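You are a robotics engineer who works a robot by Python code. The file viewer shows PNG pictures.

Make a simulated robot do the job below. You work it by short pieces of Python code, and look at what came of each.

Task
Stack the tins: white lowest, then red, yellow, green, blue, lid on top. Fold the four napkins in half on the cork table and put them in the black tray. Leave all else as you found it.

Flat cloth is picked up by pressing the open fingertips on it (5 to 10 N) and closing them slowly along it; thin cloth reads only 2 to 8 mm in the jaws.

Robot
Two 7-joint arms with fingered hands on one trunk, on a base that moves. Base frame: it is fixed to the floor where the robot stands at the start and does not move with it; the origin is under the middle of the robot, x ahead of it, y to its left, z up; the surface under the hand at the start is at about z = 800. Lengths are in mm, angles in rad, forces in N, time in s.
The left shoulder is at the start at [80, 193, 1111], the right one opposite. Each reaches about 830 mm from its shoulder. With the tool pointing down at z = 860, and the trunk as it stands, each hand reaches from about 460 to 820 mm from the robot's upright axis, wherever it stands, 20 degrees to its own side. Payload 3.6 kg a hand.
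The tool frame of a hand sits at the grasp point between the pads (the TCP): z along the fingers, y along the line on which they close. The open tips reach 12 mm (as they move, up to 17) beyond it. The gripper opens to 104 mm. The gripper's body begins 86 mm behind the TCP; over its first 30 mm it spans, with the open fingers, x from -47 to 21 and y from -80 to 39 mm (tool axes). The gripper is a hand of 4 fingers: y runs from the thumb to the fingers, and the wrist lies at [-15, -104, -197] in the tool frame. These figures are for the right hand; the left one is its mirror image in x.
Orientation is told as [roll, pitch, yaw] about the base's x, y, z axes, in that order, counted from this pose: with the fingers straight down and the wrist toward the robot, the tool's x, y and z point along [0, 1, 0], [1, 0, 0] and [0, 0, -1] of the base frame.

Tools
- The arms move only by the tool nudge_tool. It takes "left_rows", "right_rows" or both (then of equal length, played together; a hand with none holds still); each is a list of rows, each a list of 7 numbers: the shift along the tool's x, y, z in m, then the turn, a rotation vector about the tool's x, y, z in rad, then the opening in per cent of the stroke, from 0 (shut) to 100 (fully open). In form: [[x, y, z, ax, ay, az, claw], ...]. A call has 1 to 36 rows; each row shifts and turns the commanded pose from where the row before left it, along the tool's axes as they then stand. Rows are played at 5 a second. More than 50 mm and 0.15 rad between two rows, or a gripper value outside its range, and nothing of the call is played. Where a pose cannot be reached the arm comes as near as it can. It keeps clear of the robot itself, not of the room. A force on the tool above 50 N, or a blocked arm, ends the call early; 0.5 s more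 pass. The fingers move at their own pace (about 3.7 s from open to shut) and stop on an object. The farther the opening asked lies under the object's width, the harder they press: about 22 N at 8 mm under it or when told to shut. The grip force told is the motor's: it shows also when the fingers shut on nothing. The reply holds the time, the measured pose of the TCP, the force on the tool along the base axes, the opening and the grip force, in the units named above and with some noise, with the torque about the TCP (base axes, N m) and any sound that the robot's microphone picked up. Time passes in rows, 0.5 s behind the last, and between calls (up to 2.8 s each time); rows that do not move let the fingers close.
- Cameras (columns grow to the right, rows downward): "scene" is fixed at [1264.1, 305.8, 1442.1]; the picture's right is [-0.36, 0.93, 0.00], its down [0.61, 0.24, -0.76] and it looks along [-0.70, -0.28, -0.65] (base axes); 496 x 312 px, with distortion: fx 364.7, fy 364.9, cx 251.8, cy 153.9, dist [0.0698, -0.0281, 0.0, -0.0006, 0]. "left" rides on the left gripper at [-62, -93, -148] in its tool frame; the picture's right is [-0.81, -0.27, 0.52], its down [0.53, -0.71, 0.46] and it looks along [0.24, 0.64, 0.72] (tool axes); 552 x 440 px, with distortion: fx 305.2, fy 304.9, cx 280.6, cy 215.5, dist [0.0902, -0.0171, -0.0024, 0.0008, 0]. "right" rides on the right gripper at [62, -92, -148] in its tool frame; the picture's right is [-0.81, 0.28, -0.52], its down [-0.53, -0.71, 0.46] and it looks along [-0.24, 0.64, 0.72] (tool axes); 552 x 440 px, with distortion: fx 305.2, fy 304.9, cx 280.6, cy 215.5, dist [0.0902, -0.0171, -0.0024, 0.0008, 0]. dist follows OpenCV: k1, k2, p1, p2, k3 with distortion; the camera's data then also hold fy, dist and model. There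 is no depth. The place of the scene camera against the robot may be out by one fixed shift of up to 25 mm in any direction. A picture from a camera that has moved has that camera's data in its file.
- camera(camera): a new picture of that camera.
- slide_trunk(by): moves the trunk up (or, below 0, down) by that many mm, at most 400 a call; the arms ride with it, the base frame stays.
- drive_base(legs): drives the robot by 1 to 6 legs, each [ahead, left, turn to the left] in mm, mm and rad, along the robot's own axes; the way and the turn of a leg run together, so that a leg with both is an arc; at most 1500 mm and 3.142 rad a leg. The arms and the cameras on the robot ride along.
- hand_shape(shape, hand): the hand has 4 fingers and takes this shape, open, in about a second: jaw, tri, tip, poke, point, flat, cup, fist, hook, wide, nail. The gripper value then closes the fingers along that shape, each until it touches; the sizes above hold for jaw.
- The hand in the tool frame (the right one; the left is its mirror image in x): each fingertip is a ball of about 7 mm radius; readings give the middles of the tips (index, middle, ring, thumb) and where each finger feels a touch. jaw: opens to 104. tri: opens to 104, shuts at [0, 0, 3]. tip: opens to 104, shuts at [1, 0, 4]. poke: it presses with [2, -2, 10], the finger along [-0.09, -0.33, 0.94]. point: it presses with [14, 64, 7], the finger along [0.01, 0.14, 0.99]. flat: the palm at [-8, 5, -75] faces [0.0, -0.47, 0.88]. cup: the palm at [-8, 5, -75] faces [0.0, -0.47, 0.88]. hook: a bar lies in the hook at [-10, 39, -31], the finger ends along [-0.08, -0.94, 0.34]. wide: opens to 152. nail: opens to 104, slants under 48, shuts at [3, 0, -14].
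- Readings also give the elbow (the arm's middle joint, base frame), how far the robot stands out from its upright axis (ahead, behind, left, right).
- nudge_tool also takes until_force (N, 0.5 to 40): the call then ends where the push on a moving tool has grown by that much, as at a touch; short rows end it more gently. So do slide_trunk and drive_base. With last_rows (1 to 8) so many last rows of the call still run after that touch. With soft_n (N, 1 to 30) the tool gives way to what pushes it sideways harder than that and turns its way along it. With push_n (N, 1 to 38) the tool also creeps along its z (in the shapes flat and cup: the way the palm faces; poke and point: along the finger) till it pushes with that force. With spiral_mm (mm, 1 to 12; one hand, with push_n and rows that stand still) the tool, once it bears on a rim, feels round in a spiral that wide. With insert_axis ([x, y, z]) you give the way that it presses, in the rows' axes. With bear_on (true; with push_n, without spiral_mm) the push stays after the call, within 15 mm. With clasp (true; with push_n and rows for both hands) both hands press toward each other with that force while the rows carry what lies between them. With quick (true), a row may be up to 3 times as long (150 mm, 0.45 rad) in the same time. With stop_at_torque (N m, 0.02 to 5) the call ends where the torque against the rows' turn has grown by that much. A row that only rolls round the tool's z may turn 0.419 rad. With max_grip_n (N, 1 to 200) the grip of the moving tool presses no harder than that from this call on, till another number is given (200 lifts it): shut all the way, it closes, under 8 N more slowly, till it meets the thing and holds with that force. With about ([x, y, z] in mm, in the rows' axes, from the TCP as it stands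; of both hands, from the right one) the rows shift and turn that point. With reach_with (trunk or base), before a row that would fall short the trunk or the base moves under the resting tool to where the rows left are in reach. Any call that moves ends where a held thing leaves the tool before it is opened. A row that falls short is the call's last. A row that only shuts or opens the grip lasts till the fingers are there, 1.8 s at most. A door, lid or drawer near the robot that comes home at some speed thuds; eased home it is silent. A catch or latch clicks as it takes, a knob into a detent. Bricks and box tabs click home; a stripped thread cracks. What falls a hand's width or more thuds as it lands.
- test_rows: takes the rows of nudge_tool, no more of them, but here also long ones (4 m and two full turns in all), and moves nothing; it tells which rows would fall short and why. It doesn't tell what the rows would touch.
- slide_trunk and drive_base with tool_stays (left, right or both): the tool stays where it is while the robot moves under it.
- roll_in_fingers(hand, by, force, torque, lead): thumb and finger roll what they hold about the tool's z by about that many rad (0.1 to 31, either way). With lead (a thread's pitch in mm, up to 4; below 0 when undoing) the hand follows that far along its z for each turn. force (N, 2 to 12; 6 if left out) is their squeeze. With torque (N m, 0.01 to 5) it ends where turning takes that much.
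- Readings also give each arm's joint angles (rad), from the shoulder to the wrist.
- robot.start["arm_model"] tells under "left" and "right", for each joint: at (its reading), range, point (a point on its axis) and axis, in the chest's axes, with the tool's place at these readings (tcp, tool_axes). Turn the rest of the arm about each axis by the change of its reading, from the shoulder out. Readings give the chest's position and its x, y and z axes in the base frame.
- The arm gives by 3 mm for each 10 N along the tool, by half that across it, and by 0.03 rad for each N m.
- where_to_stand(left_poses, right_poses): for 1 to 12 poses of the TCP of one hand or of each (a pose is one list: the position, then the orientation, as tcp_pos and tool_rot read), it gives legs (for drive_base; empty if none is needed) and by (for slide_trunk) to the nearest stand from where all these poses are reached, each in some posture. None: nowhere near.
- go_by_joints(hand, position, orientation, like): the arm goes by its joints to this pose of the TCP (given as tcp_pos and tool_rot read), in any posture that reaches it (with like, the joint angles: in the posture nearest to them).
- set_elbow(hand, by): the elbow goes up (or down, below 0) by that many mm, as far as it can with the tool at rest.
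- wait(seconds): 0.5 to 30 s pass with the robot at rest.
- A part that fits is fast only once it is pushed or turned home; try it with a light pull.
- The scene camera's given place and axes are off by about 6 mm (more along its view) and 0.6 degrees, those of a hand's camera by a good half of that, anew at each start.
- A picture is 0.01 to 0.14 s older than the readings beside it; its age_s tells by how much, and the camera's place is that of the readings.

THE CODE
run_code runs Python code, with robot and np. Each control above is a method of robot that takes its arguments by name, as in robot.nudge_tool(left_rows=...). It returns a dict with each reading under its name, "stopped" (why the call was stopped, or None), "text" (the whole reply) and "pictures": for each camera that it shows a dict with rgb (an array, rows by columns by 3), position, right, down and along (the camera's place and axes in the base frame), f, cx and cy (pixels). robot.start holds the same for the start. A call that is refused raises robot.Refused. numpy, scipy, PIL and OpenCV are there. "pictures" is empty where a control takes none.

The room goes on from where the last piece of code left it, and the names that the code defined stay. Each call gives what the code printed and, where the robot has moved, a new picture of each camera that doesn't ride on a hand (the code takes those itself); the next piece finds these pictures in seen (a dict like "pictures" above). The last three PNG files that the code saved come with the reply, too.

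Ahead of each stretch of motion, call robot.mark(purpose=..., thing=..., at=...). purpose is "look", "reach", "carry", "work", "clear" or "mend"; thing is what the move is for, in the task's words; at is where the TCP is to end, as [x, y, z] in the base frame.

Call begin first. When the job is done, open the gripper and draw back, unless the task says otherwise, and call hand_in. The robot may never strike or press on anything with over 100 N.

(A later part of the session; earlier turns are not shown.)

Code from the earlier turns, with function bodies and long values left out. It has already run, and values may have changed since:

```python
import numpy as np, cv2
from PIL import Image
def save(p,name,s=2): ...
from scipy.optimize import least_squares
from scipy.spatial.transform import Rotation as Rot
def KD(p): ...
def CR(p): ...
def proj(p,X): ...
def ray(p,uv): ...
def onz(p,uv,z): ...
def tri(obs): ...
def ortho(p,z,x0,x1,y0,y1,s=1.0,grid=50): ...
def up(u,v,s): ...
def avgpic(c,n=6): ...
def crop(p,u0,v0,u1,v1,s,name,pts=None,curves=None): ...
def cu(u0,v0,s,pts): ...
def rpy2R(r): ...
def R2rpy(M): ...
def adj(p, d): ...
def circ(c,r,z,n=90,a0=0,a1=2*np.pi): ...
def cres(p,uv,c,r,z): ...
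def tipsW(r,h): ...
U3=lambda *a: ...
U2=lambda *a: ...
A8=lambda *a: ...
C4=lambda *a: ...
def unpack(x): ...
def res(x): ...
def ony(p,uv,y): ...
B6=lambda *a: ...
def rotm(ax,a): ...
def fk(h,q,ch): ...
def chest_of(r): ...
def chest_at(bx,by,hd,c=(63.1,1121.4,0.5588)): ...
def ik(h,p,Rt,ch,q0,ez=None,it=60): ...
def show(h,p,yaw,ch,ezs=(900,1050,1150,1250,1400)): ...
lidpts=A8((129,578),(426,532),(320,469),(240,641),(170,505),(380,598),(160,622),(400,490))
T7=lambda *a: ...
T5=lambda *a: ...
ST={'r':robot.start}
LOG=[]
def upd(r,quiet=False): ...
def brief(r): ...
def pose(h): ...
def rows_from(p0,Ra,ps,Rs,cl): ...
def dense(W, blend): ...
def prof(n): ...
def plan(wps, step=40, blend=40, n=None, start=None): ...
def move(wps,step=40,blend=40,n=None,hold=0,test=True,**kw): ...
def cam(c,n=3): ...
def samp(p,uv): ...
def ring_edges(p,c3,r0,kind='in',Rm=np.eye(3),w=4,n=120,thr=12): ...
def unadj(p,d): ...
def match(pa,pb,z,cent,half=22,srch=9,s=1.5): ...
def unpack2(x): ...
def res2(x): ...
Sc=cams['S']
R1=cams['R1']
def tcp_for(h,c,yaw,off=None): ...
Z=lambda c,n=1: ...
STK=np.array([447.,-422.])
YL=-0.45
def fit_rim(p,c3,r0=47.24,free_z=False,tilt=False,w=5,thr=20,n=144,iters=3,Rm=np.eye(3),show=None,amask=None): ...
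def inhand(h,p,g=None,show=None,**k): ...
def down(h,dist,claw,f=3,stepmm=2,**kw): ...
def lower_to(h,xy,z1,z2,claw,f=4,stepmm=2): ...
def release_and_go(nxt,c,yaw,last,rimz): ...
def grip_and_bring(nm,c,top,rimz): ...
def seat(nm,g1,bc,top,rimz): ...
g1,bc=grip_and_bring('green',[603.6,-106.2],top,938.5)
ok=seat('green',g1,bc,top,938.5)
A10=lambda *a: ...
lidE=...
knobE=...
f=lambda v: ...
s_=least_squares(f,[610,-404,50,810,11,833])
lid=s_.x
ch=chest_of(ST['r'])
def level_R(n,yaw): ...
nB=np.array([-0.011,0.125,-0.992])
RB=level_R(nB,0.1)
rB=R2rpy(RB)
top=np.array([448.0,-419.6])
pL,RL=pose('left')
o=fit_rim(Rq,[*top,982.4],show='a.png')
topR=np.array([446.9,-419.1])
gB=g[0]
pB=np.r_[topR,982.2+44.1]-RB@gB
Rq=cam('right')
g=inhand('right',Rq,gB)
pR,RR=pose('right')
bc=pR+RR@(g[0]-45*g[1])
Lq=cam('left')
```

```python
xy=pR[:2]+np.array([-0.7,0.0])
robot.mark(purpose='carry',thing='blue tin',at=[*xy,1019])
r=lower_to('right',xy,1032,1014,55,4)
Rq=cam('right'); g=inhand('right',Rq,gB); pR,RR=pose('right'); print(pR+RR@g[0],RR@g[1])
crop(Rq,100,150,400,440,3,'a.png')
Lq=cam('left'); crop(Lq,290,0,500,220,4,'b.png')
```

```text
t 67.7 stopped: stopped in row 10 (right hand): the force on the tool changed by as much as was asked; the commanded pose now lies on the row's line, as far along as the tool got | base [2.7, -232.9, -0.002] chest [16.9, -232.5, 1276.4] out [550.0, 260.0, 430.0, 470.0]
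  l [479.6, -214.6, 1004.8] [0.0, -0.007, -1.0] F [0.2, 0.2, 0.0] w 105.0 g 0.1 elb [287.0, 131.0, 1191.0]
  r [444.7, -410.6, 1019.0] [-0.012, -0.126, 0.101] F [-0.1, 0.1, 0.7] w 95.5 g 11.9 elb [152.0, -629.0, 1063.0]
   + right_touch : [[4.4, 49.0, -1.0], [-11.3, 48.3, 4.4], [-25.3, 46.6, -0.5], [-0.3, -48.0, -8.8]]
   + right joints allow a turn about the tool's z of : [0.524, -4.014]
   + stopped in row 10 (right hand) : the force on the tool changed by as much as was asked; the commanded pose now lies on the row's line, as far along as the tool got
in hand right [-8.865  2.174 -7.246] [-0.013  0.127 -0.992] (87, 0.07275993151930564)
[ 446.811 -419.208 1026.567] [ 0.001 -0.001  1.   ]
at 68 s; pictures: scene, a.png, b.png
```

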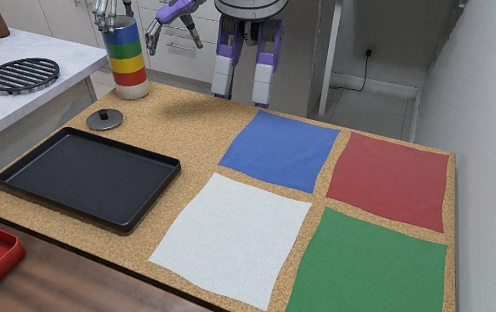

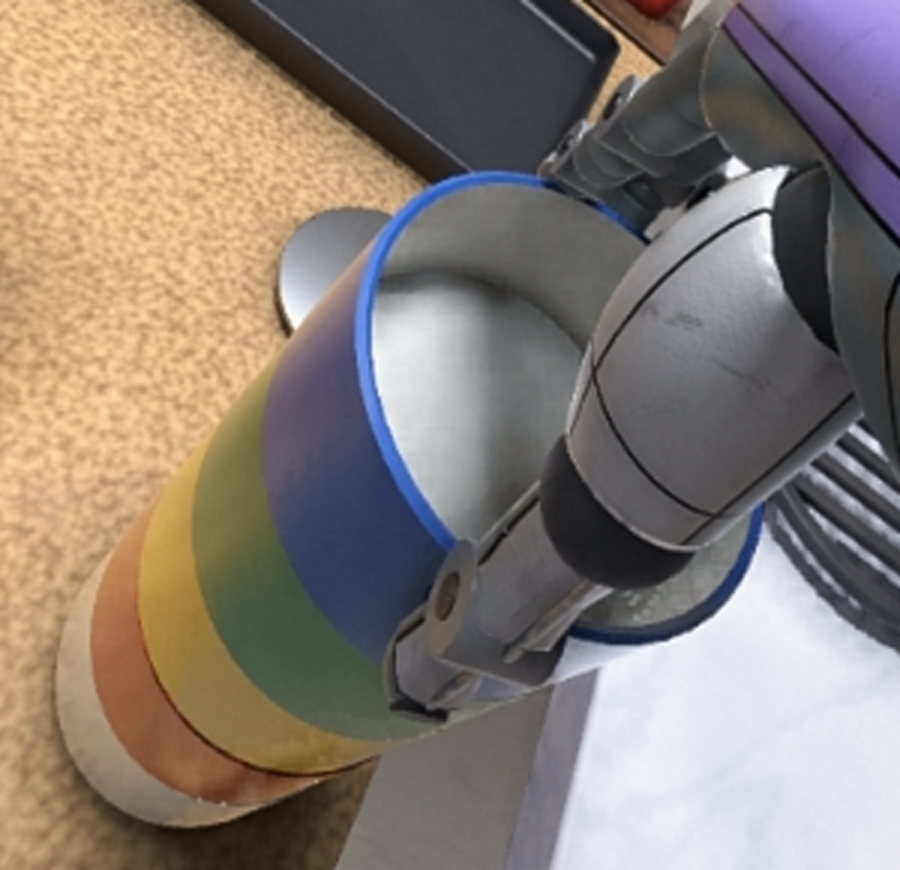

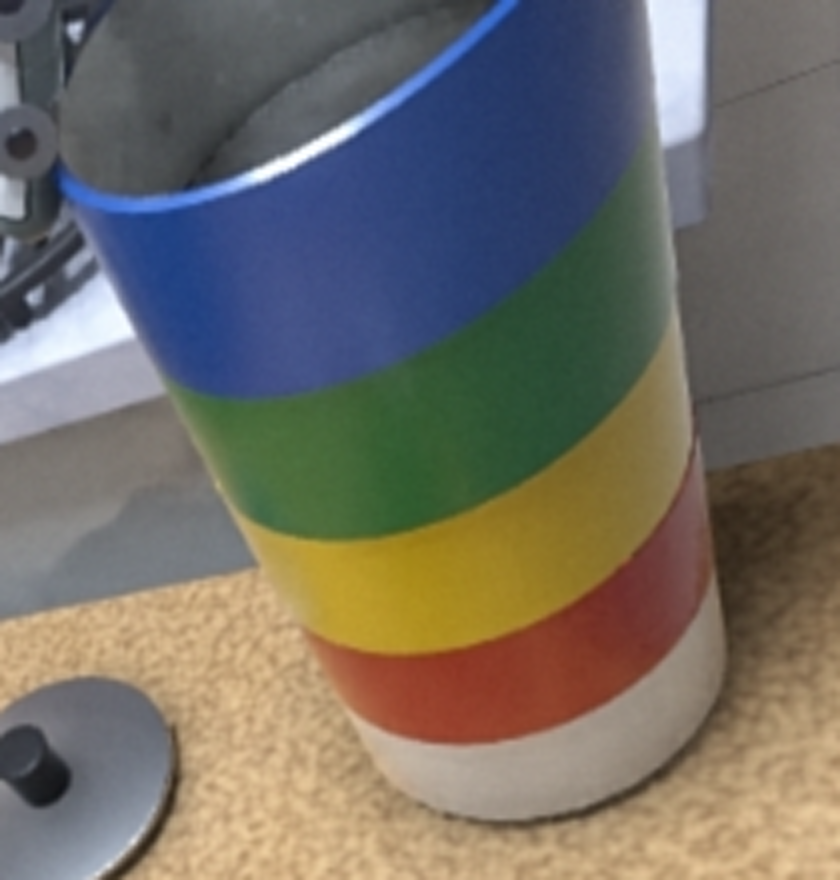

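```python
pR,RR=pose('right')
robot.mark(purpose='clear',thing='blue tin',at=[350,-640,1095])
upd(robot.nudge_tool(right_rows=Z(80,1)),True); print(ST['r']['right_grip_width'])
CH=(15.0,1275.5,0.293)
def segd(a,b,c):
    t=np.clip((c-a)@(b-a)/((b-a)@(b-a)),0,1); return np.linalg.norm(a+t*(b-a)-c)
def stackd(pts,tcp=None):
    # least distance from arm centre lines to the stack's surface
    best=1e9
    for a,b in [(pts[1],pts[3]),(pts[3],pts[5])]+([(pts[5],tcp)] if tcp is not None else []):
        for t in np.linspace(0,1,25):
            X=a+t*(b-a); dr=max(np.linalg.norm(X[:2]-STK)-50,0); dz=max(X[2]-1050,0); best=min(best,np.hypot(dr,dz))
    return best
for B in [(170,-170,-0.2),(190,-150,-0.25),(200,-160,-0.3),(200,-170,0)]:
    ch=chest_at(*B,CH); print(B)
    for p,yaw in [((611,-403,826),-1.35),((611,-403,1075),-1.2),((447,-420,1075),-1.0),((447,-420,1047),-1.0)]:
        q,e,pts=ik('left',np.array(p,float),rpy2R([0,0,yaw]),ch,ST['r']['left_joint angles'])
        print('  ',p,'err %.1f'%e,q.round(2),'elb',pts[3].round(),'d %.0f'%stackd(pts))
```

```text
123.9
(170, -170, -0.2)
   (611, -403, 826) err 0.0 [ 1.31  0.1  -1.54  1.15  1.12 -0.68 -0.08] elb [ 504.  -39. 1106.] d 149
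   (611, -403, 1075) err 0.0 [ 1.7   0.2  -1.35  1.57  1.18 -1.15  0.37] elb [ 550.  -17. 1224.] d 260
   (447, -420, 1075) err 0.0 [ 1.65  0.01 -1.4   2.    0.85 -1.53  1.1 ] elb [ 536.  -75. 1207.] d 229
   (447, -420, 1047) err 0.0 [ 1.58  0.02 -1.44  2.    0.78 -1.51  1.09] elb [ 532.  -71. 1186.] d 203
(190, -150, -0.25)
   (611, -403, 826) err 0.0 [ 1.3   0.12 -1.55  1.21  1.01 -0.7   0.07] elb [ 530.  -29. 1103.] d 149
   (611, -403, 1075) err 0.0 [ 1.69  0.2  -1.36  1.62  1.13 -1.17  0.47] elb [ 578.  -15. 1223.] d 260
   (447, -420, 1075) err 0.0 [ 1.64 -0.04 -1.41  1.99  0.83 -1.58  1.16] elb [ 555.  -87. 1206.] d 228
   (447, -420, 1047) err 0.0 [ 1.57 -0.03 -1.45  1.99  0.75 -1.55  1.15] elb [ 551.  -83. 1184.] d 202
(200, -160, -0.3)
   (611, -403, 826) err 0.0 [ 1.28  0.22 -1.54  1.34  0.92 -0.71  0.18] elb [ 550.  -24. 1100.] d 149
   (611, -403, 1075) err 0.0 [ 1.69  0.29 -1.35  1.74  1.11 -1.2   0.54] elb [ 598.  -15. 1221.] d 260
   (447, -420, 1075) err 0.0 [ 1.63  0.01 -1.4   2.07  0.82 -1.63  1.22] elb [ 574. -100. 1203.] d 227
   (447, -420, 1047) err 0.0 [ 1.56  0.02 -1.44  2.07  0.74 -1.61  1.21] elb [ 569.  -96. 1181.] d 202
(200, -170, 0)
   (611, -403, 826) err 0.0 [ 1.29 -0.12 -1.6   1.06  1.14 -0.7  -0.15] elb [ 492.  -43. 1104.] d 149
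   (611, -403, 1075) err 0.0 [ 1.7  -0.04 -1.38  1.5   1.19 -1.14  0.34] elb [ 541.  -18. 1224.] d 260
   (447, -420, 1075) err 0.0 [ 1.64 -0.21 -1.44  1.95  0.85 -1.52  1.07] elb [ 526.  -71. 1206.] d 229
   (447, -420, 1047) err 0.0 [ 1.56 -0.2  -1.49  1.95  0.77 -1.49  1.06] elb [ 522.  -67. 1183.] d 203
at 69 s; pictures: scene
```

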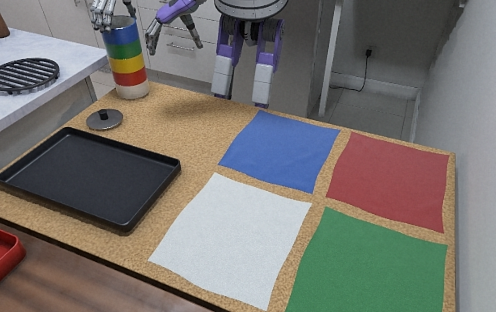

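```python
def leg_to(x,y,hd):
    bx,by,bh=ST['r']['robot x, y, heading']; th=hd-bh; c,s=np.cos(bh),np.sin(bh)
    d=np.array([[c,s],[-s,c]])@[x-bx,y-by]
    V=np.eye(2) if abs(th)<1e-6 else np.array([[np.sin(th),-(1-np.cos(th))],[1-np.cos(th),np.sin(th)]])/th
    v=np.linalg.solve(V,d); return [float(v[0]),float(v[1]),float(th)]
r=move({'right':[([pR[0],pR[1],1072],[0,-0.06,0.1],80),([355,-635,1072],0.2,70)]},step=36,blend=22)
robot.mark(purpose='reach',thing='lid',at=[611,-403,824])
upd(robot.hand_shape(shape='jaw',hand='left'),True)
lg=leg_to(150,-150,-0.25); print(lg)
r=upd(robot.drive_base(legs=[lg]))
Lq=cam('left'); crop(Lq,0,0,552,440,2,'a.png',curves=[proj(Lq,circ(lid[:2],50,lid[3])),proj(Lq,circ(lid[:2],lid[4],lid[5],30))])
```

```text
t 72.2 stopped: None | base [2.7, -232.9, -0.002] chest [17.1, -232.6, 1276.2] out [550.0, 260.0, 430.0, 530.0]
  l [479.8, -214.6, 1004.9] [0.0, -0.007, -1.0] F [0.2, -0.2, 0.0] w 105.0 g 0.1 elb [287.0, 131.0, 1191.0]
  r [354.0, -635.2, 1072.2] [0.0, -0.004, 0.199] F [0.0, -0.1, 0.2] w 107.4 g 0.0 elb [18.0, -689.0, 1103.0]
   + right joints allow a turn about the tool's z of : [1.396, -3.316]
[136.0629112367297, 101.01220135256591, -0.248]
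t 75.2 stopped: None | base [140.4, -147.3, -0.242] chest [162.0, -152.5, 1276.2] out [550.0, 260.0, 430.0, 530.0]
  l [615.7, -243.5, 1004.8] [0.0, -0.007, -1.237] F [0.2, 0.0, -0.1] w 94.1 g 0.0 elb [509.0, 137.0, 1191.0]
  r [395.1, -622.7, 1072.4] [-0.002, -0.002, -0.04] F [0.1, 0.0, 0.2] w 106.0 g 0.0 elb [56.0, -597.0, 1103.0]
at 76 s; pictures: scene, a.png
```

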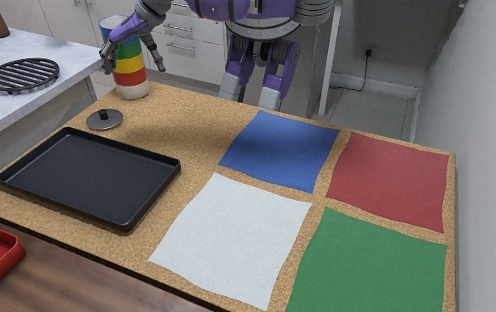

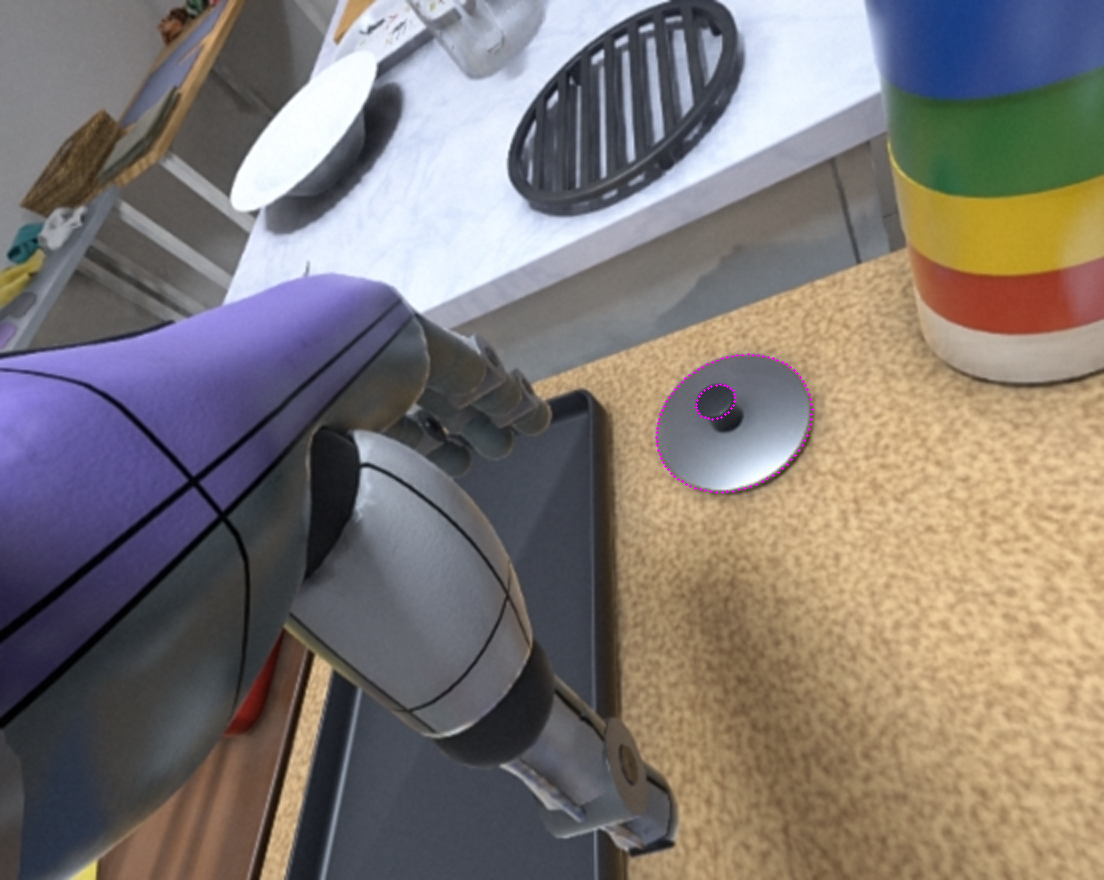

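```python
a=tcp_for('left',lid[:2],-1.4,(2.0,0))
robot.mark(purpose='reach',thing='lid',at=[*a,831])
r=move({'left':[([a[0],a[1]+15,900],-1.4,44),([*a,870],-1.4,44),([*a,838],-1.4,44)]},step=25,blend=30)
print(r['left_fingertips'])
Lq=cam('left'); crop(Lq,130,130,430,440,3,'a.png',curves=[proj(Lq,circ(lid[:2],50,lid[3])),proj(Lq,circ(lid[:2],lid[4],lid[5],30))])
```

```text
t 78.6 stopped: None | base [140.7, -147.2, -0.242] chest [161.5, -152.4, 1276.8] out [570.0, 260.0, 260.0, 530.0]
  l [608.8, -404.2, 838.6] [-0.003, 0.003, -1.396] F [0.1, -0.1, 0.1] w 45.5 g 0.0 elb [485.1, -48.0, 1113.0]
  r [394.9, -622.8, 1072.4] [-0.002, -0.002, -0.04] F [0.0, 0.2, 0.2] w 106.0 g 0.1 elb [56.0, -596.0, 1103.0]
   + left joints allow a turn about the tool's z of : [0.524, -1.745]
[[-5.9, 29.7, 4.4], [10.9, 30.3, 3.7], [26.8, 31.3, -0.4], [-0.5, -31.4, 3.1]]
at 79 s; pictures: scene, a.png
```

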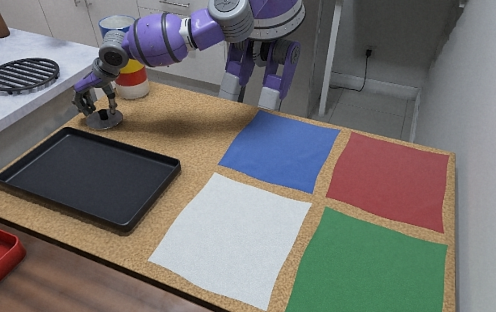

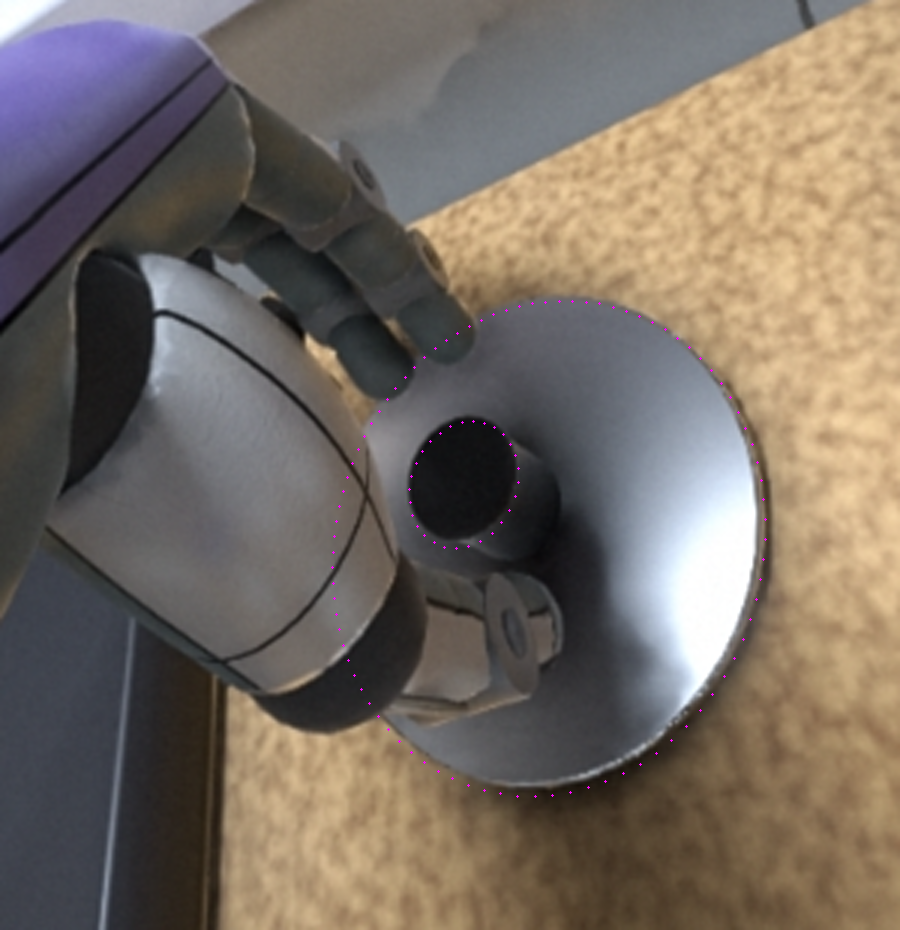

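```python
pL,RL=pose('left'); a2=a+(RL@[0,0.8,0])[:2]
rows=rows_from(pL,RL,[np.r_[a2,832],np.r_[a2,828],np.r_[a2,828]],[RL]*3,[44,44,44])+Z(10,3)
r=upd(robot.nudge_tool(left_rows=rows,max_grip_n=12)); print(r['left_fingertips'])
Lq=cam('left'); crop(Lq,130,130,430,440,3,'a.png',curves=[proj(Lq,circ(lid[:2],50,lid[3])),proj(Lq,circ(lid[:2],lid[4],lid[5],30))])
```

```text
t 80.9 stopped: None | base [140.7, -147.2, -0.242] chest [161.5, -152.4, 1276.7] out [570.0, 260.0, 260.0, 530.0]
  l [609.5, -404.5, 828.0] [-0.003, 0.002, -1.396] F [0.0, 0.0, 0.1] w 17.1 g 12.0 elb [481.0, -52.0, 1109.0]
  r [394.9, -622.7, 1072.4] [-0.002, -0.002, -0.04] F [0.2, 0.3, 0.2] w 106.0 g 0.0 elb [56.0, -596.0, 1103.0]
   + left_mean force : [0.05, 0.02, 0.16]
   + left_touch : [[-4.7, 10.1, 3.8], [6.3, 10.1, 3.7], None, [1.7, -10.7, 2.0]]
   + right_mean force : [-0.13, 0.23, 0.06]
   + left joints allow a turn about the tool's z of : [0.349, -1.745]
[[-6.8, 15.4, 3.9], [10.6, 15.2, 3.4], [26.4, 8.7, 0.2], [0.9, -16.6, 2.2]]
at 81 s; pictures: scene, a.png
```

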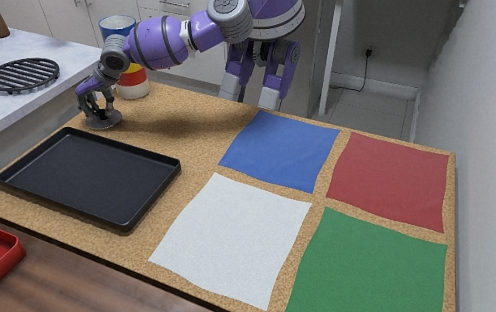

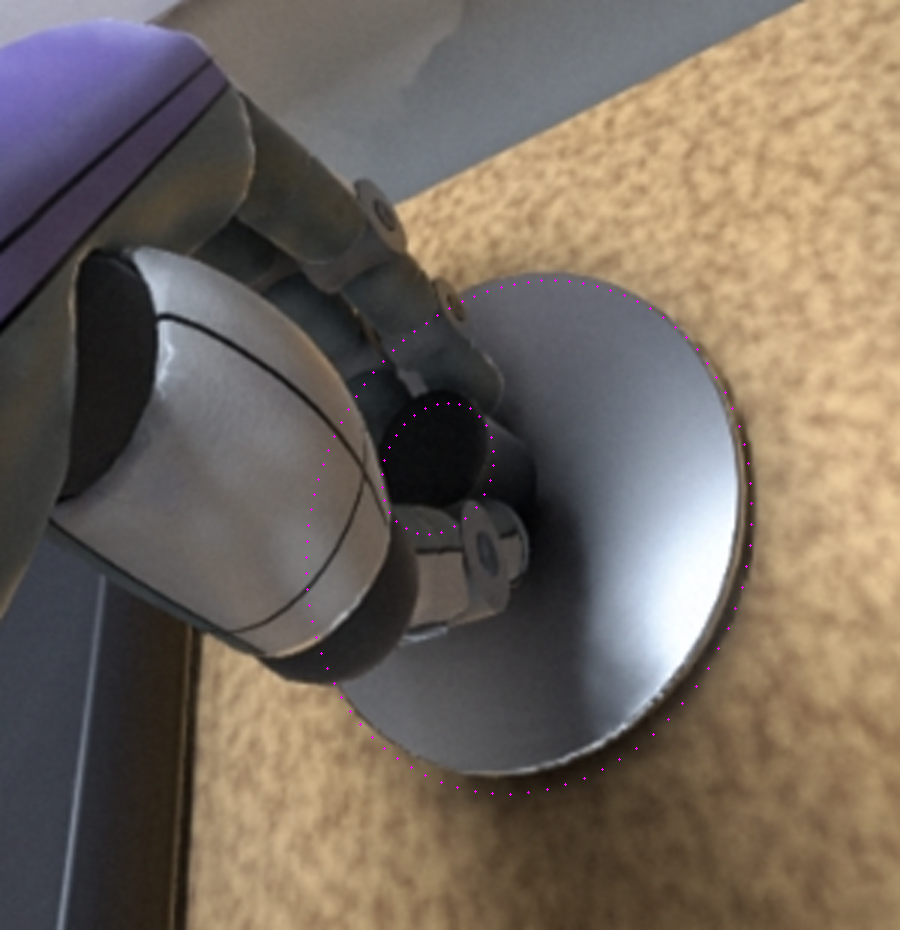

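```python
robot.mark(purpose='carry',thing='lid',at=[445,-420,1049])
pL,RL=pose('left')
r=move({'left':[([pL[0],pL[1],845],-1.4,10)]},n=3)
r=move({'left':[([pL[0],pL[1],1060],-1.3,10),([565,-408,1082],-1.2,10)]},step=40,blend=40)
Lq=cam('left',5); save(Lq,'b.png'); print(fit_rim(Lq,[*STK,1026.6],w=8),fit_rim(Lq,[*STK,1026.6],w=8,free_z=True,tilt=True))
crop(Lq,200,200,400,430,5,'a.png')
```

```text
t 81.9 stopped: None | base [140.7, -147.2, -0.242] chest [161.6, -152.4, 1276.7] out [560.0, 260.0, 260.0, 530.0]
  l [609.4, -404.4, 844.4] [0.007, -0.004, -1.403] F [-0.1, 0.0, -1.0] w 16.8 g 12.0 elb [486.0, -45.0, 1114.0]
  r [395.0, -622.8, 1072.3] [-0.002, -0.002, -0.04] F [0.0, 0.4, 0.0] w 106.0 g 0.1 elb [56.0, -596.0, 1103.0]
   + left_touch : [[-5.1, 9.6, 4.7], [7.0, 10.7, 3.6], None, [0.9, -10.2, 2.2]]
   + left joints allow a turn about the tool's z of : [0.524, -1.745]
t 84.2 stopped: None | base [140.7, -147.2, -0.242] chest [161.8, -152.3, 1276.5] out [530.0, 260.0, 280.0, 530.0]
  l [566.0, -408.1, 1083.2] [0.0, 0.002, -1.199] F [0.1, 0.0, -1.2] w 16.1 g 12.5 elb [532.0, -21.0, 1232.0]
  r [395.0, -622.7, 1072.4] [-0.002, -0.002, -0.04] F [0.0, 0.4, 0.1] w 106.0 g 0.0 elb [56.0, -597.0, 1103.0]
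   + left_touch : [[-5.6, 9.7, 4.0], [6.8, 10.8, 2.7], None, [1.0, -11.9, 2.4]]
   + left joints allow a turn about the tool's z of : [1.396, -1.92]
(array([ 448.056, -420.616, 1026.6  ]), array([0., 0., 1.]), 76, 0.07308097391833558) (array([ 448.111, -420.814, 1026.103]), array([-0.003, -0.   ,  1.   ]), 77, 0.040371429458689705)
at 84 s; pictures: scene, b.png, a.png
```

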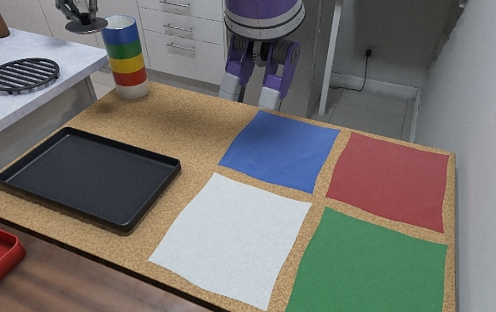

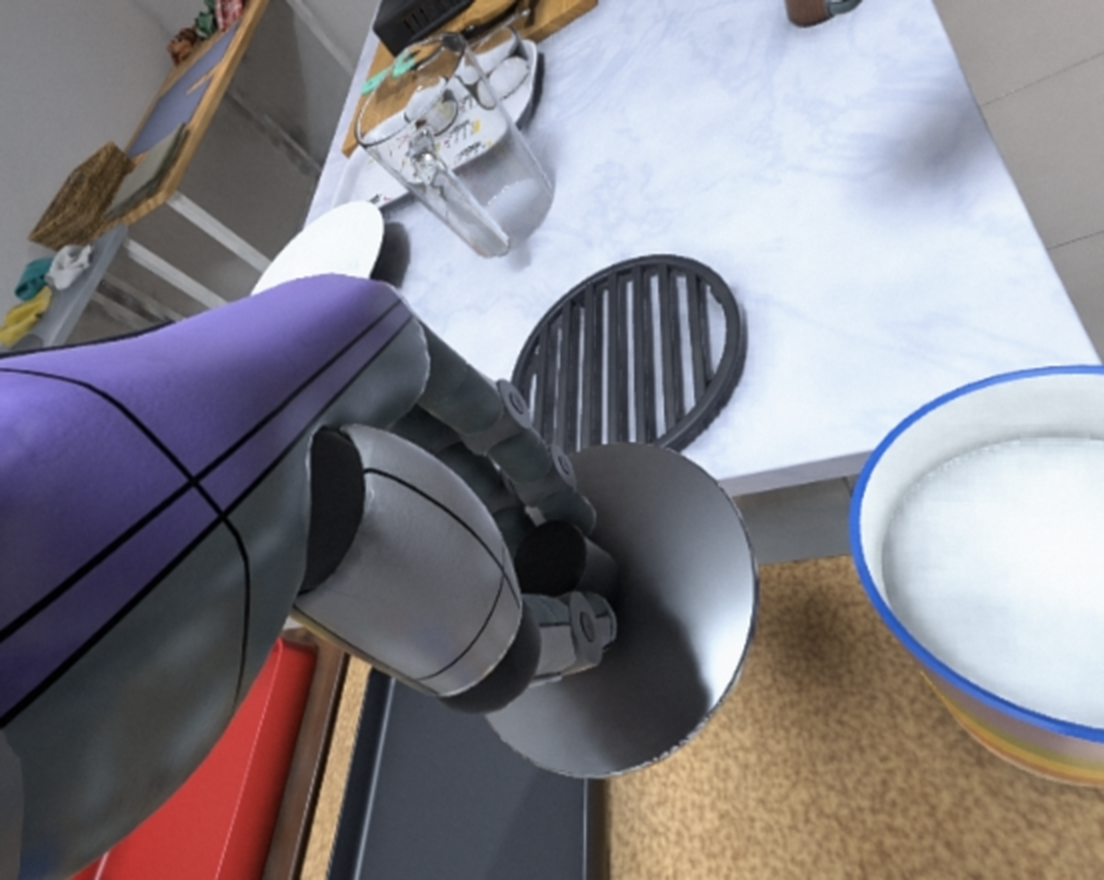

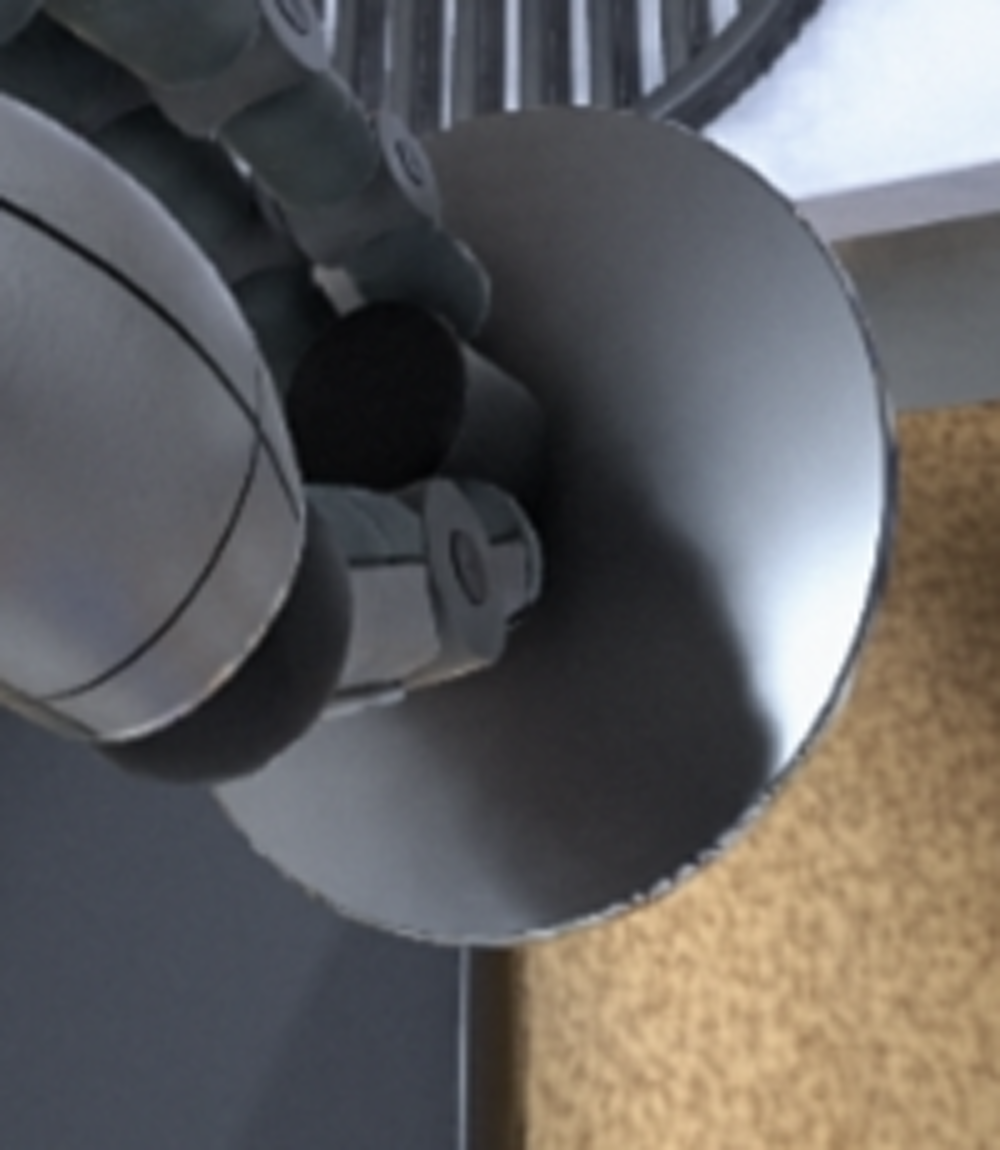

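```python
A5=lambda *a: cu(200,200,5,a)
le=A5((440,127),(560,105),(640,113),(710,135),(790,200),(845,285),(885,400),(887,520),(862,630),(820,718),(770,790),(690,868),(590,922),(480,945),(380,930),(310,895),(250,840),(218,795))
ke=A5((385,302),(440,315),(465,375),(455,440),(425,477),(290,410),(310,352),(345,315))
pL,RL=pose('left'); d1=ray(Lq,le); d2=ray(Lq,ke)
def f(v):
    c=pL+RL@v[:3]; n=RL@np.r_[v[3],v[4],-1]; n/=np.linalg.norm(n); o=[]
    for d,cc,rr in ((d1,c,v[5]),(d2,c+n*v[6],v[7])):
        t=((cc-Lq['position'])@n)/(d@n); X=Lq['position']+d*t[:,None]; o+=list((np.linalg.norm(X-cc,axis=1)-rr)/.3)
    return np.r_[o,(v[5]-50.1)/.3,(v[6]-24.8)/.7,(v[7]-12)/.4]
s_=least_squares(f,[2,0,19,0,0,50,25,12]); print(s_.x,s_.fun.round(1),np.sqrt(np.diag(np.linalg.inv(s_.jac.T@s_.jac)))); v=s_.x
Sp=cam('scene',6); n=RL@np.r_[v[3],v[4],-1]; crop(Sp,50,0,160,70,9,'a.png',curves=[proj(Sp,pL+RL@v[:3]+circ((0,0),50,0,40)@Rot.from_rotvec(np.cross([0,0,1],n)).as_matrix().T),proj(Sp,circ((448,-420),50,1026.5,40))])
```

```text
[ 1.584  2.316 19.07  -0.01   0.018 50.153 23.939 11.973] [ 1.  -0.8 -0.6  1.2 -0.2 -1.3  0.2  0.1 -0.1 -0.7 -0.6  0.1  0.2  1.   1.1  0.7 -0.2 -1.  -0.1  0.7 -0.5  0.8 -0.5 -1.4 -0.   0.9  0.2 -1.2 -0.1] [0.399 0.525 0.982 0.008 0.007 0.291 0.343 0.151]
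at 84 s; pictures: a.png
```

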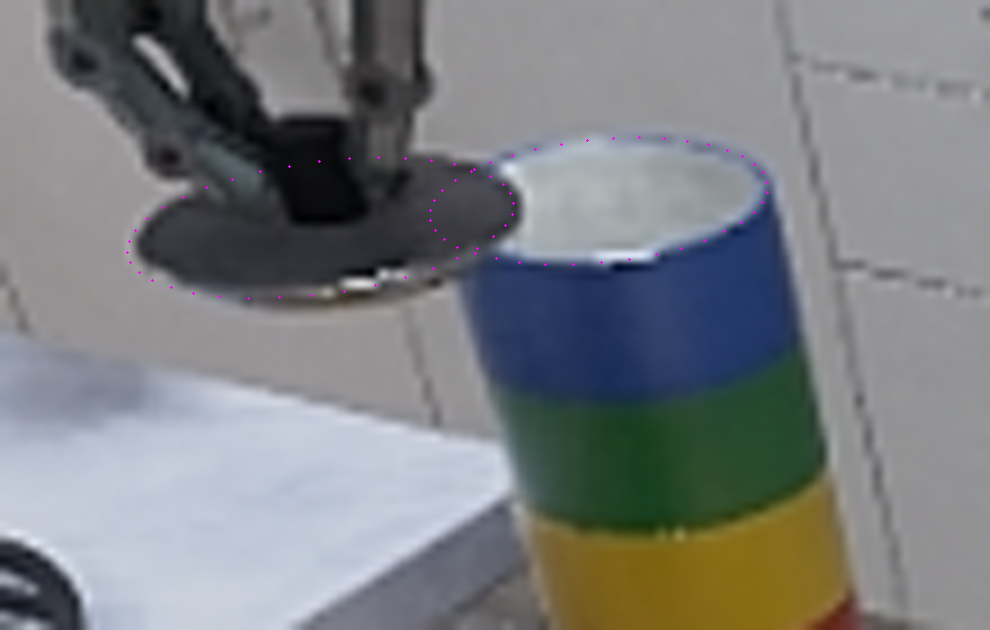

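```python
gL=v[:3].copy(); RLd=level_R([v[3]*.7,v[4]*.7,-1],-1.1); rL=R2rpy(RLd)
topL=np.array([447.9,-420.4]); pT=np.r_[topL,1029.3]-RLd@gL; print(pT,rL)
robot.mark(purpose='carry',thing='lid',at=list(pT))
r=move({'left':[([pT[0],pT[1],1078],rL,10),([pT[0],pT[1],1063],rL,10)]},step=28,blend=12)
Lq=cam('left'); crop(Lq,200,200,420,440,4,'b.png',curves=[proj(Lq,circ(topL,50.3,1026.5))])
pL,RL=pose('left'); print(pL+RL@gL)
r=lower_to('left',pT[:2],1059,1042,10,7)
Lq=cam('left'); crop(Lq,200,200,420,440,4,'c.png',curves=[proj(Lq,circ(topL,50.3,1026.5))])
Sp=cam('scene',6); crop(Sp,70,0,180,105,8,'a.png')
```

```text
[ 445.449 -418.778 1048.35 ] [-0.007 -0.013 -1.1  ]
t 86.0 stopped: None | base [140.7, -147.2, -0.242] chest [161.8, -152.4, 1276.4] out [430.0, 260.0, 260.0, 530.0]
  l [444.7, -418.5, 1062.2] [-0.009, -0.009, -1.103] F [0.2, 0.0, -0.6] w 16.1 g 11.7 elb [523.0, -52.0, 1217.0]
  r [395.0, -622.7, 1072.4] [-0.002, -0.002, -0.04] F [-0.3, -0.1, 0.2] w 106.0 g 0.0 elb [56.0, -597.0, 1103.0]
   + left_touch : [[-5.2, 9.3, 3.8], [7.2, 10.2, 3.2], None, [1.3, -12.1, 1.7]]
   + left joints allow a turn about the tool's z of : [2.269, -1.396]
[ 447.082 -420.083 1043.138]
t 88.7 stopped: stopped in row 10 (left hand): the force on the tool changed by as much as was asked; the commanded pose now lies on the row's line, as far along as the tool got | base [140.7, -147.2, -0.242] chest [161.7, -152.4, 1276.4] out [430.0, 260.0, 260.0, 530.0]
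  l [446.3, -420.2, 1047.2] [-0.011, -0.014, -1.103] F [0.3, -0.2, 1.0] w 15.0 g 11.8 elb [522.0, -51.0, 1207.0]
  r [394.8, -622.6, 1072.3] [-0.002, -0.002, -0.04] F [0.1, 0.2, 0.2] w 106.0 g 0.1 elb [56.0, -597.0, 1103.0]
   + left_touch : [[-3.9, 9.9, 4.1], [7.7, 10.3, 2.6], None, [0.8, -12.1, 3.5]]
   + left joints allow a turn about the tool's z of : [2.269, -1.396]
   + stopped in row 10 (left hand) : the force on the tool changed by as much as was asked; the commanded pose now lies on the row's line, as far along as the tool got
at 89 s; pictures: scene, b.png, c.png, a.png
```

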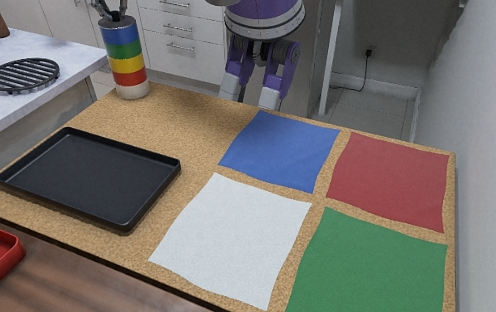

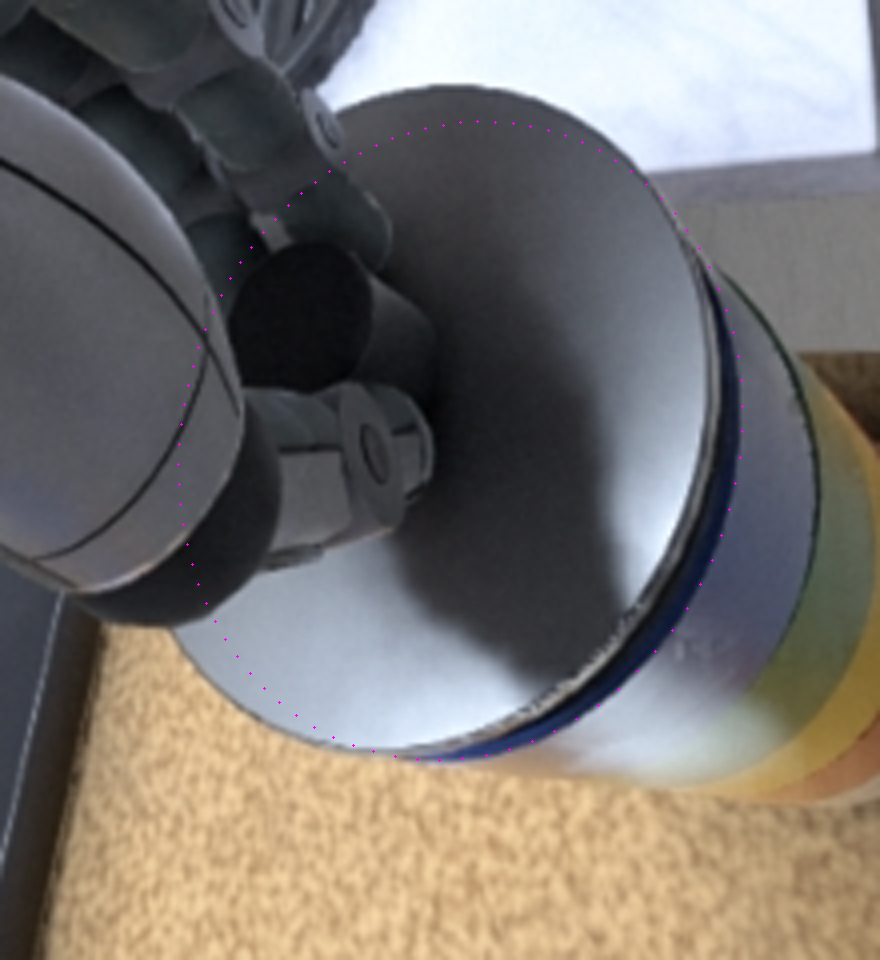

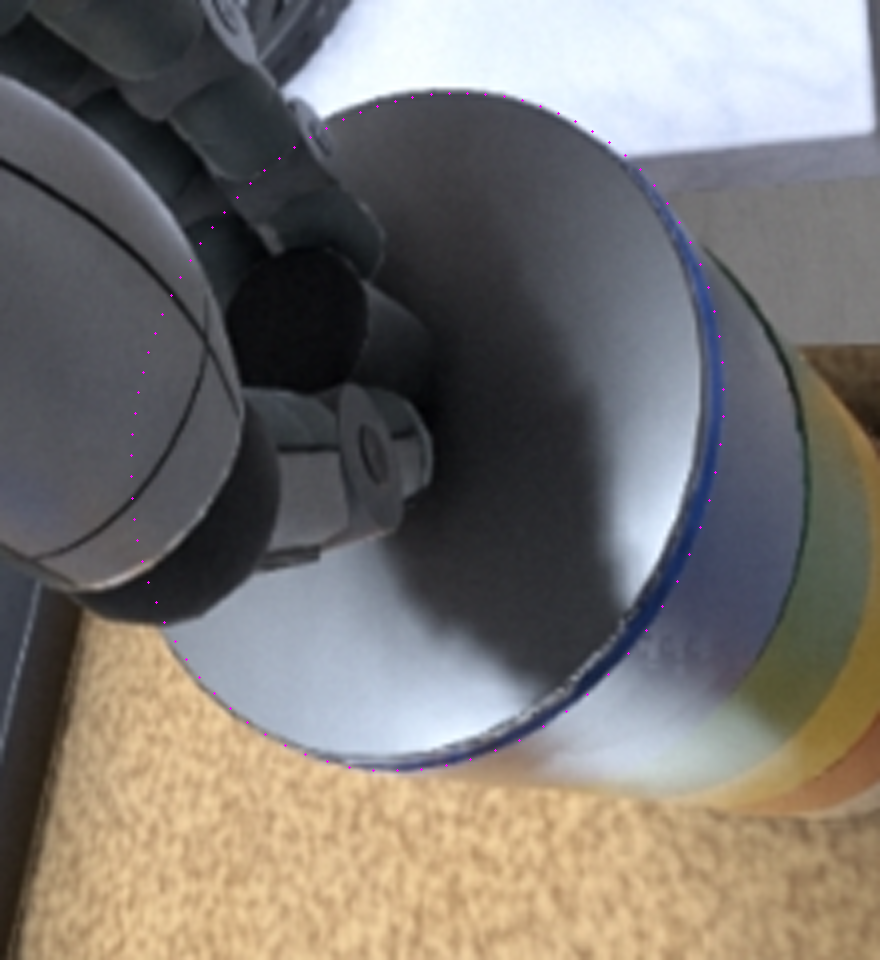

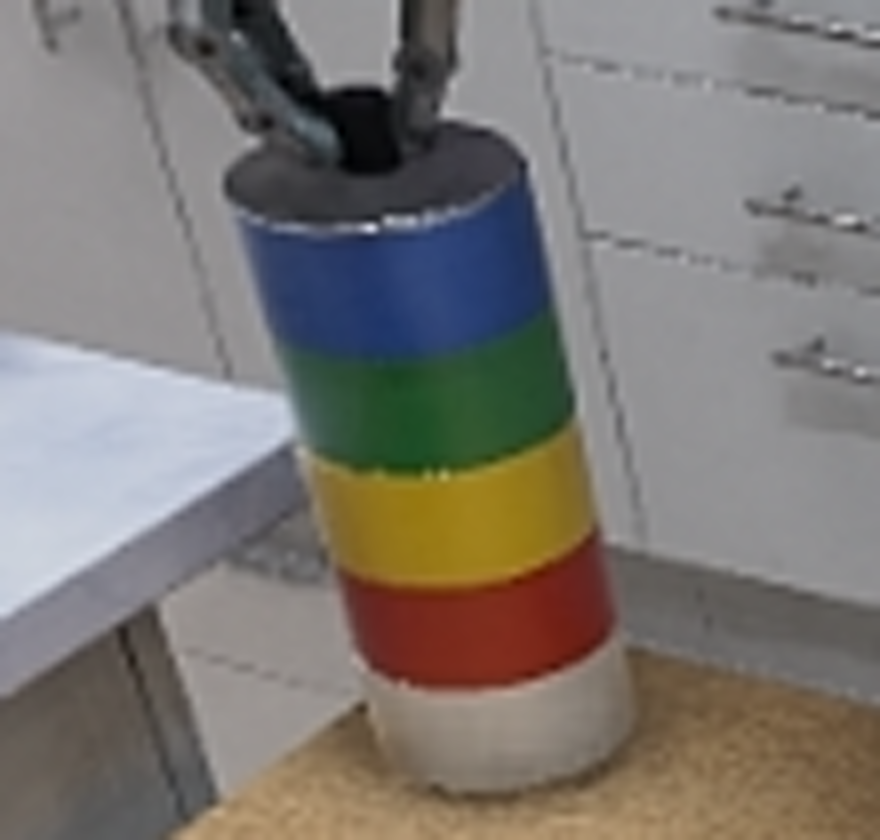

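```python
def track(h,q,chs,ps,Rs,sub=4):
    out=[]
    for ch,p,Rt in zip(chs,ps,Rs):
        q,e,pts=ik(h,p,Rt,ch,q,it=25); out.append((q,e,pts))
    return out
from scipy.spatial.transform import Slerp
prev=LOG[1]
for r in LOG[2:]:
    if 'left_tcp_pos' not in r: continue
    for h in ('left','right'):
        p0=np.array(prev[h+'_tcp_pos']);p1=np.array(r[h+'_tcp_pos'])
        if np.linalg.norm(p1-p0)>60 and abs(prev['robot x, y, heading'][0]-r['robot x, y, heading'][0])<5:
            ts=np.linspace(0,1,12); sl=Slerp([0,1],Rot.from_matrix([rpy2R(prev[h+'_tool_rot']),rpy2R(r[h+'_tool_rot'])]))
            o=track(h,np.array(prev[h+'_joint angles']),[chest_of(r)]*12,[p0+(p1-p0)*t for t in ts],sl(ts).as_matrix())
            print(h[0],r['time_s'],'pred',o[-1][2][3].round(),'real',r[h+'_elbow'],np.round(r[h+'_joint angles'],2))
    prev=r
Sp=cam('scene',8); Image.fromarray(ortho(Sp,801,340,1000,-120,600,1.7)).save('a.png'); crop(Sp,200,0,340,130,7,'b.png')
```

```text
l 9.6 pred [ 227.  161. 1123.] real [224.0, 161.0, 1120.0] [ 1.18  0.79 -1.53  1.88  0.36 -0.95  1.13]
r 9.6 pred [ 110. -575. 1005.] real [110.0, -576.0, 1006.0] [ 0.47  0.55 -0.5   1.88  0.21 -1.2   0.62]
l 12.2 pred [ 247.  156. 1145.] real [247.0, 157.0, 1146.0] [ 1.32  0.78 -1.48  2.05  0.51 -1.15  1.12]
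r 12.2 pred [ 134. -592. 1023.] real [133.0, -591.0, 1022.0] [ 0.56  0.6  -0.44  2.07  0.34 -1.44  0.6 ]
l 14.8 pred [ 225.  165. 1126.] real [225.0, 165.0, 1126.0] [ 1.2   0.81 -1.53  1.91  0.39 -0.96  1.13]
l 19.0 pred [ 231.  178. 1157.] real [230.0, 178.0, 1154.0] [ 1.3   0.86 -1.46  2.07  0.54 -1.1   1.08]
r 19.0 pred [  71. -708. 1140.] real [73.0, -697.0, 1118.0] [ 0.34  1.05  0.1   1.7   1.22 -1.15 -0.26]
l 21.6 pred [ 290.  -94. 1092.] real [292.0, -93.0, 1095.0] [ 1.26 -0.08 -1.58  1.31  0.41 -1.14  1.14]
l 27.1 pred [ 314.    8. 1131.] real [311.0, 8.0, 1124.0] [ 1.37  0.25 -1.5   1.11  0.88 -0.71  0.45]
l 31.9 pred [ 305.  -86. 1114.] real [309.0, -86.0, 1122.0] [ 1.36 -0.05 -1.55  1.44  0.49 -1.25  1.15]
l 38.2 pred [ 284.   36. 1093.] real [283.0, 36.0, 1091.0] [ 1.23  0.34 -1.56  1.7   0.33 -1.23  1.3 ]
l 43.3 pred [ 318.  -84. 1138.] real [320.0, -83.0, 1142.0] [ 1.43 -0.04 -1.5   1.51  0.56 -1.34  1.13]
l 50.7 pred [ 286.   95. 1136.] real [283.0, 94.0, 1129.0] [ 1.32  0.54 -1.43  1.24  0.79 -0.73  0.64]
l 56.6 pred [ 327.  -81. 1159.] real [331.0, -79.1, 1170.0] [ 1.52 -0.03 -1.47  1.58  0.65 -1.4   1.14]
l 63.0 pred [ 289.  132. 1201.] real [287.0, 131.0, 1191.0] [ 1.52  0.67 -1.36  1.83  1.23 -0.98  0.15]
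r 63.0 pred [  81. -694. 1116.] real [80.0, -696.0, 1120.0] [ 0.39  1.05  0.08  2.2   0.91 -1.32  0.41]
r 65.2 pred [ 162. -625. 1065.] real [162.0, -628.0, 1068.0] [ 0.73  0.74 -0.44  2.34  0.51 -1.61  0.69]
r 72.2 pred [   1. -704. 1133.] real [18.0, -689.0, 1103.0] [ 0.05  0.94  0.71  2.19  1.23 -1.57 -0.  ]
l 78.6 pred [ 486.  -48. 1116.] real [485.1, -48.0, 1113.0] [ 1.32  0.04 -1.46  0.99  1.24 -0.72 -0.28]
l 84.2 pred [ 531.  -23. 1222.] real [532.0, -21.0, 1232.0] [ 1.71  0.16 -1.36  1.59  1.15 -1.18  0.47]
l 86.0 pred [ 523.  -52. 1215.] real [523.0, -52.0, 1217.0] [ 1.67  0.06 -1.45  1.92  0.9  -1.35  0.99]
at 89 s; pictures: a.png, b.png
```

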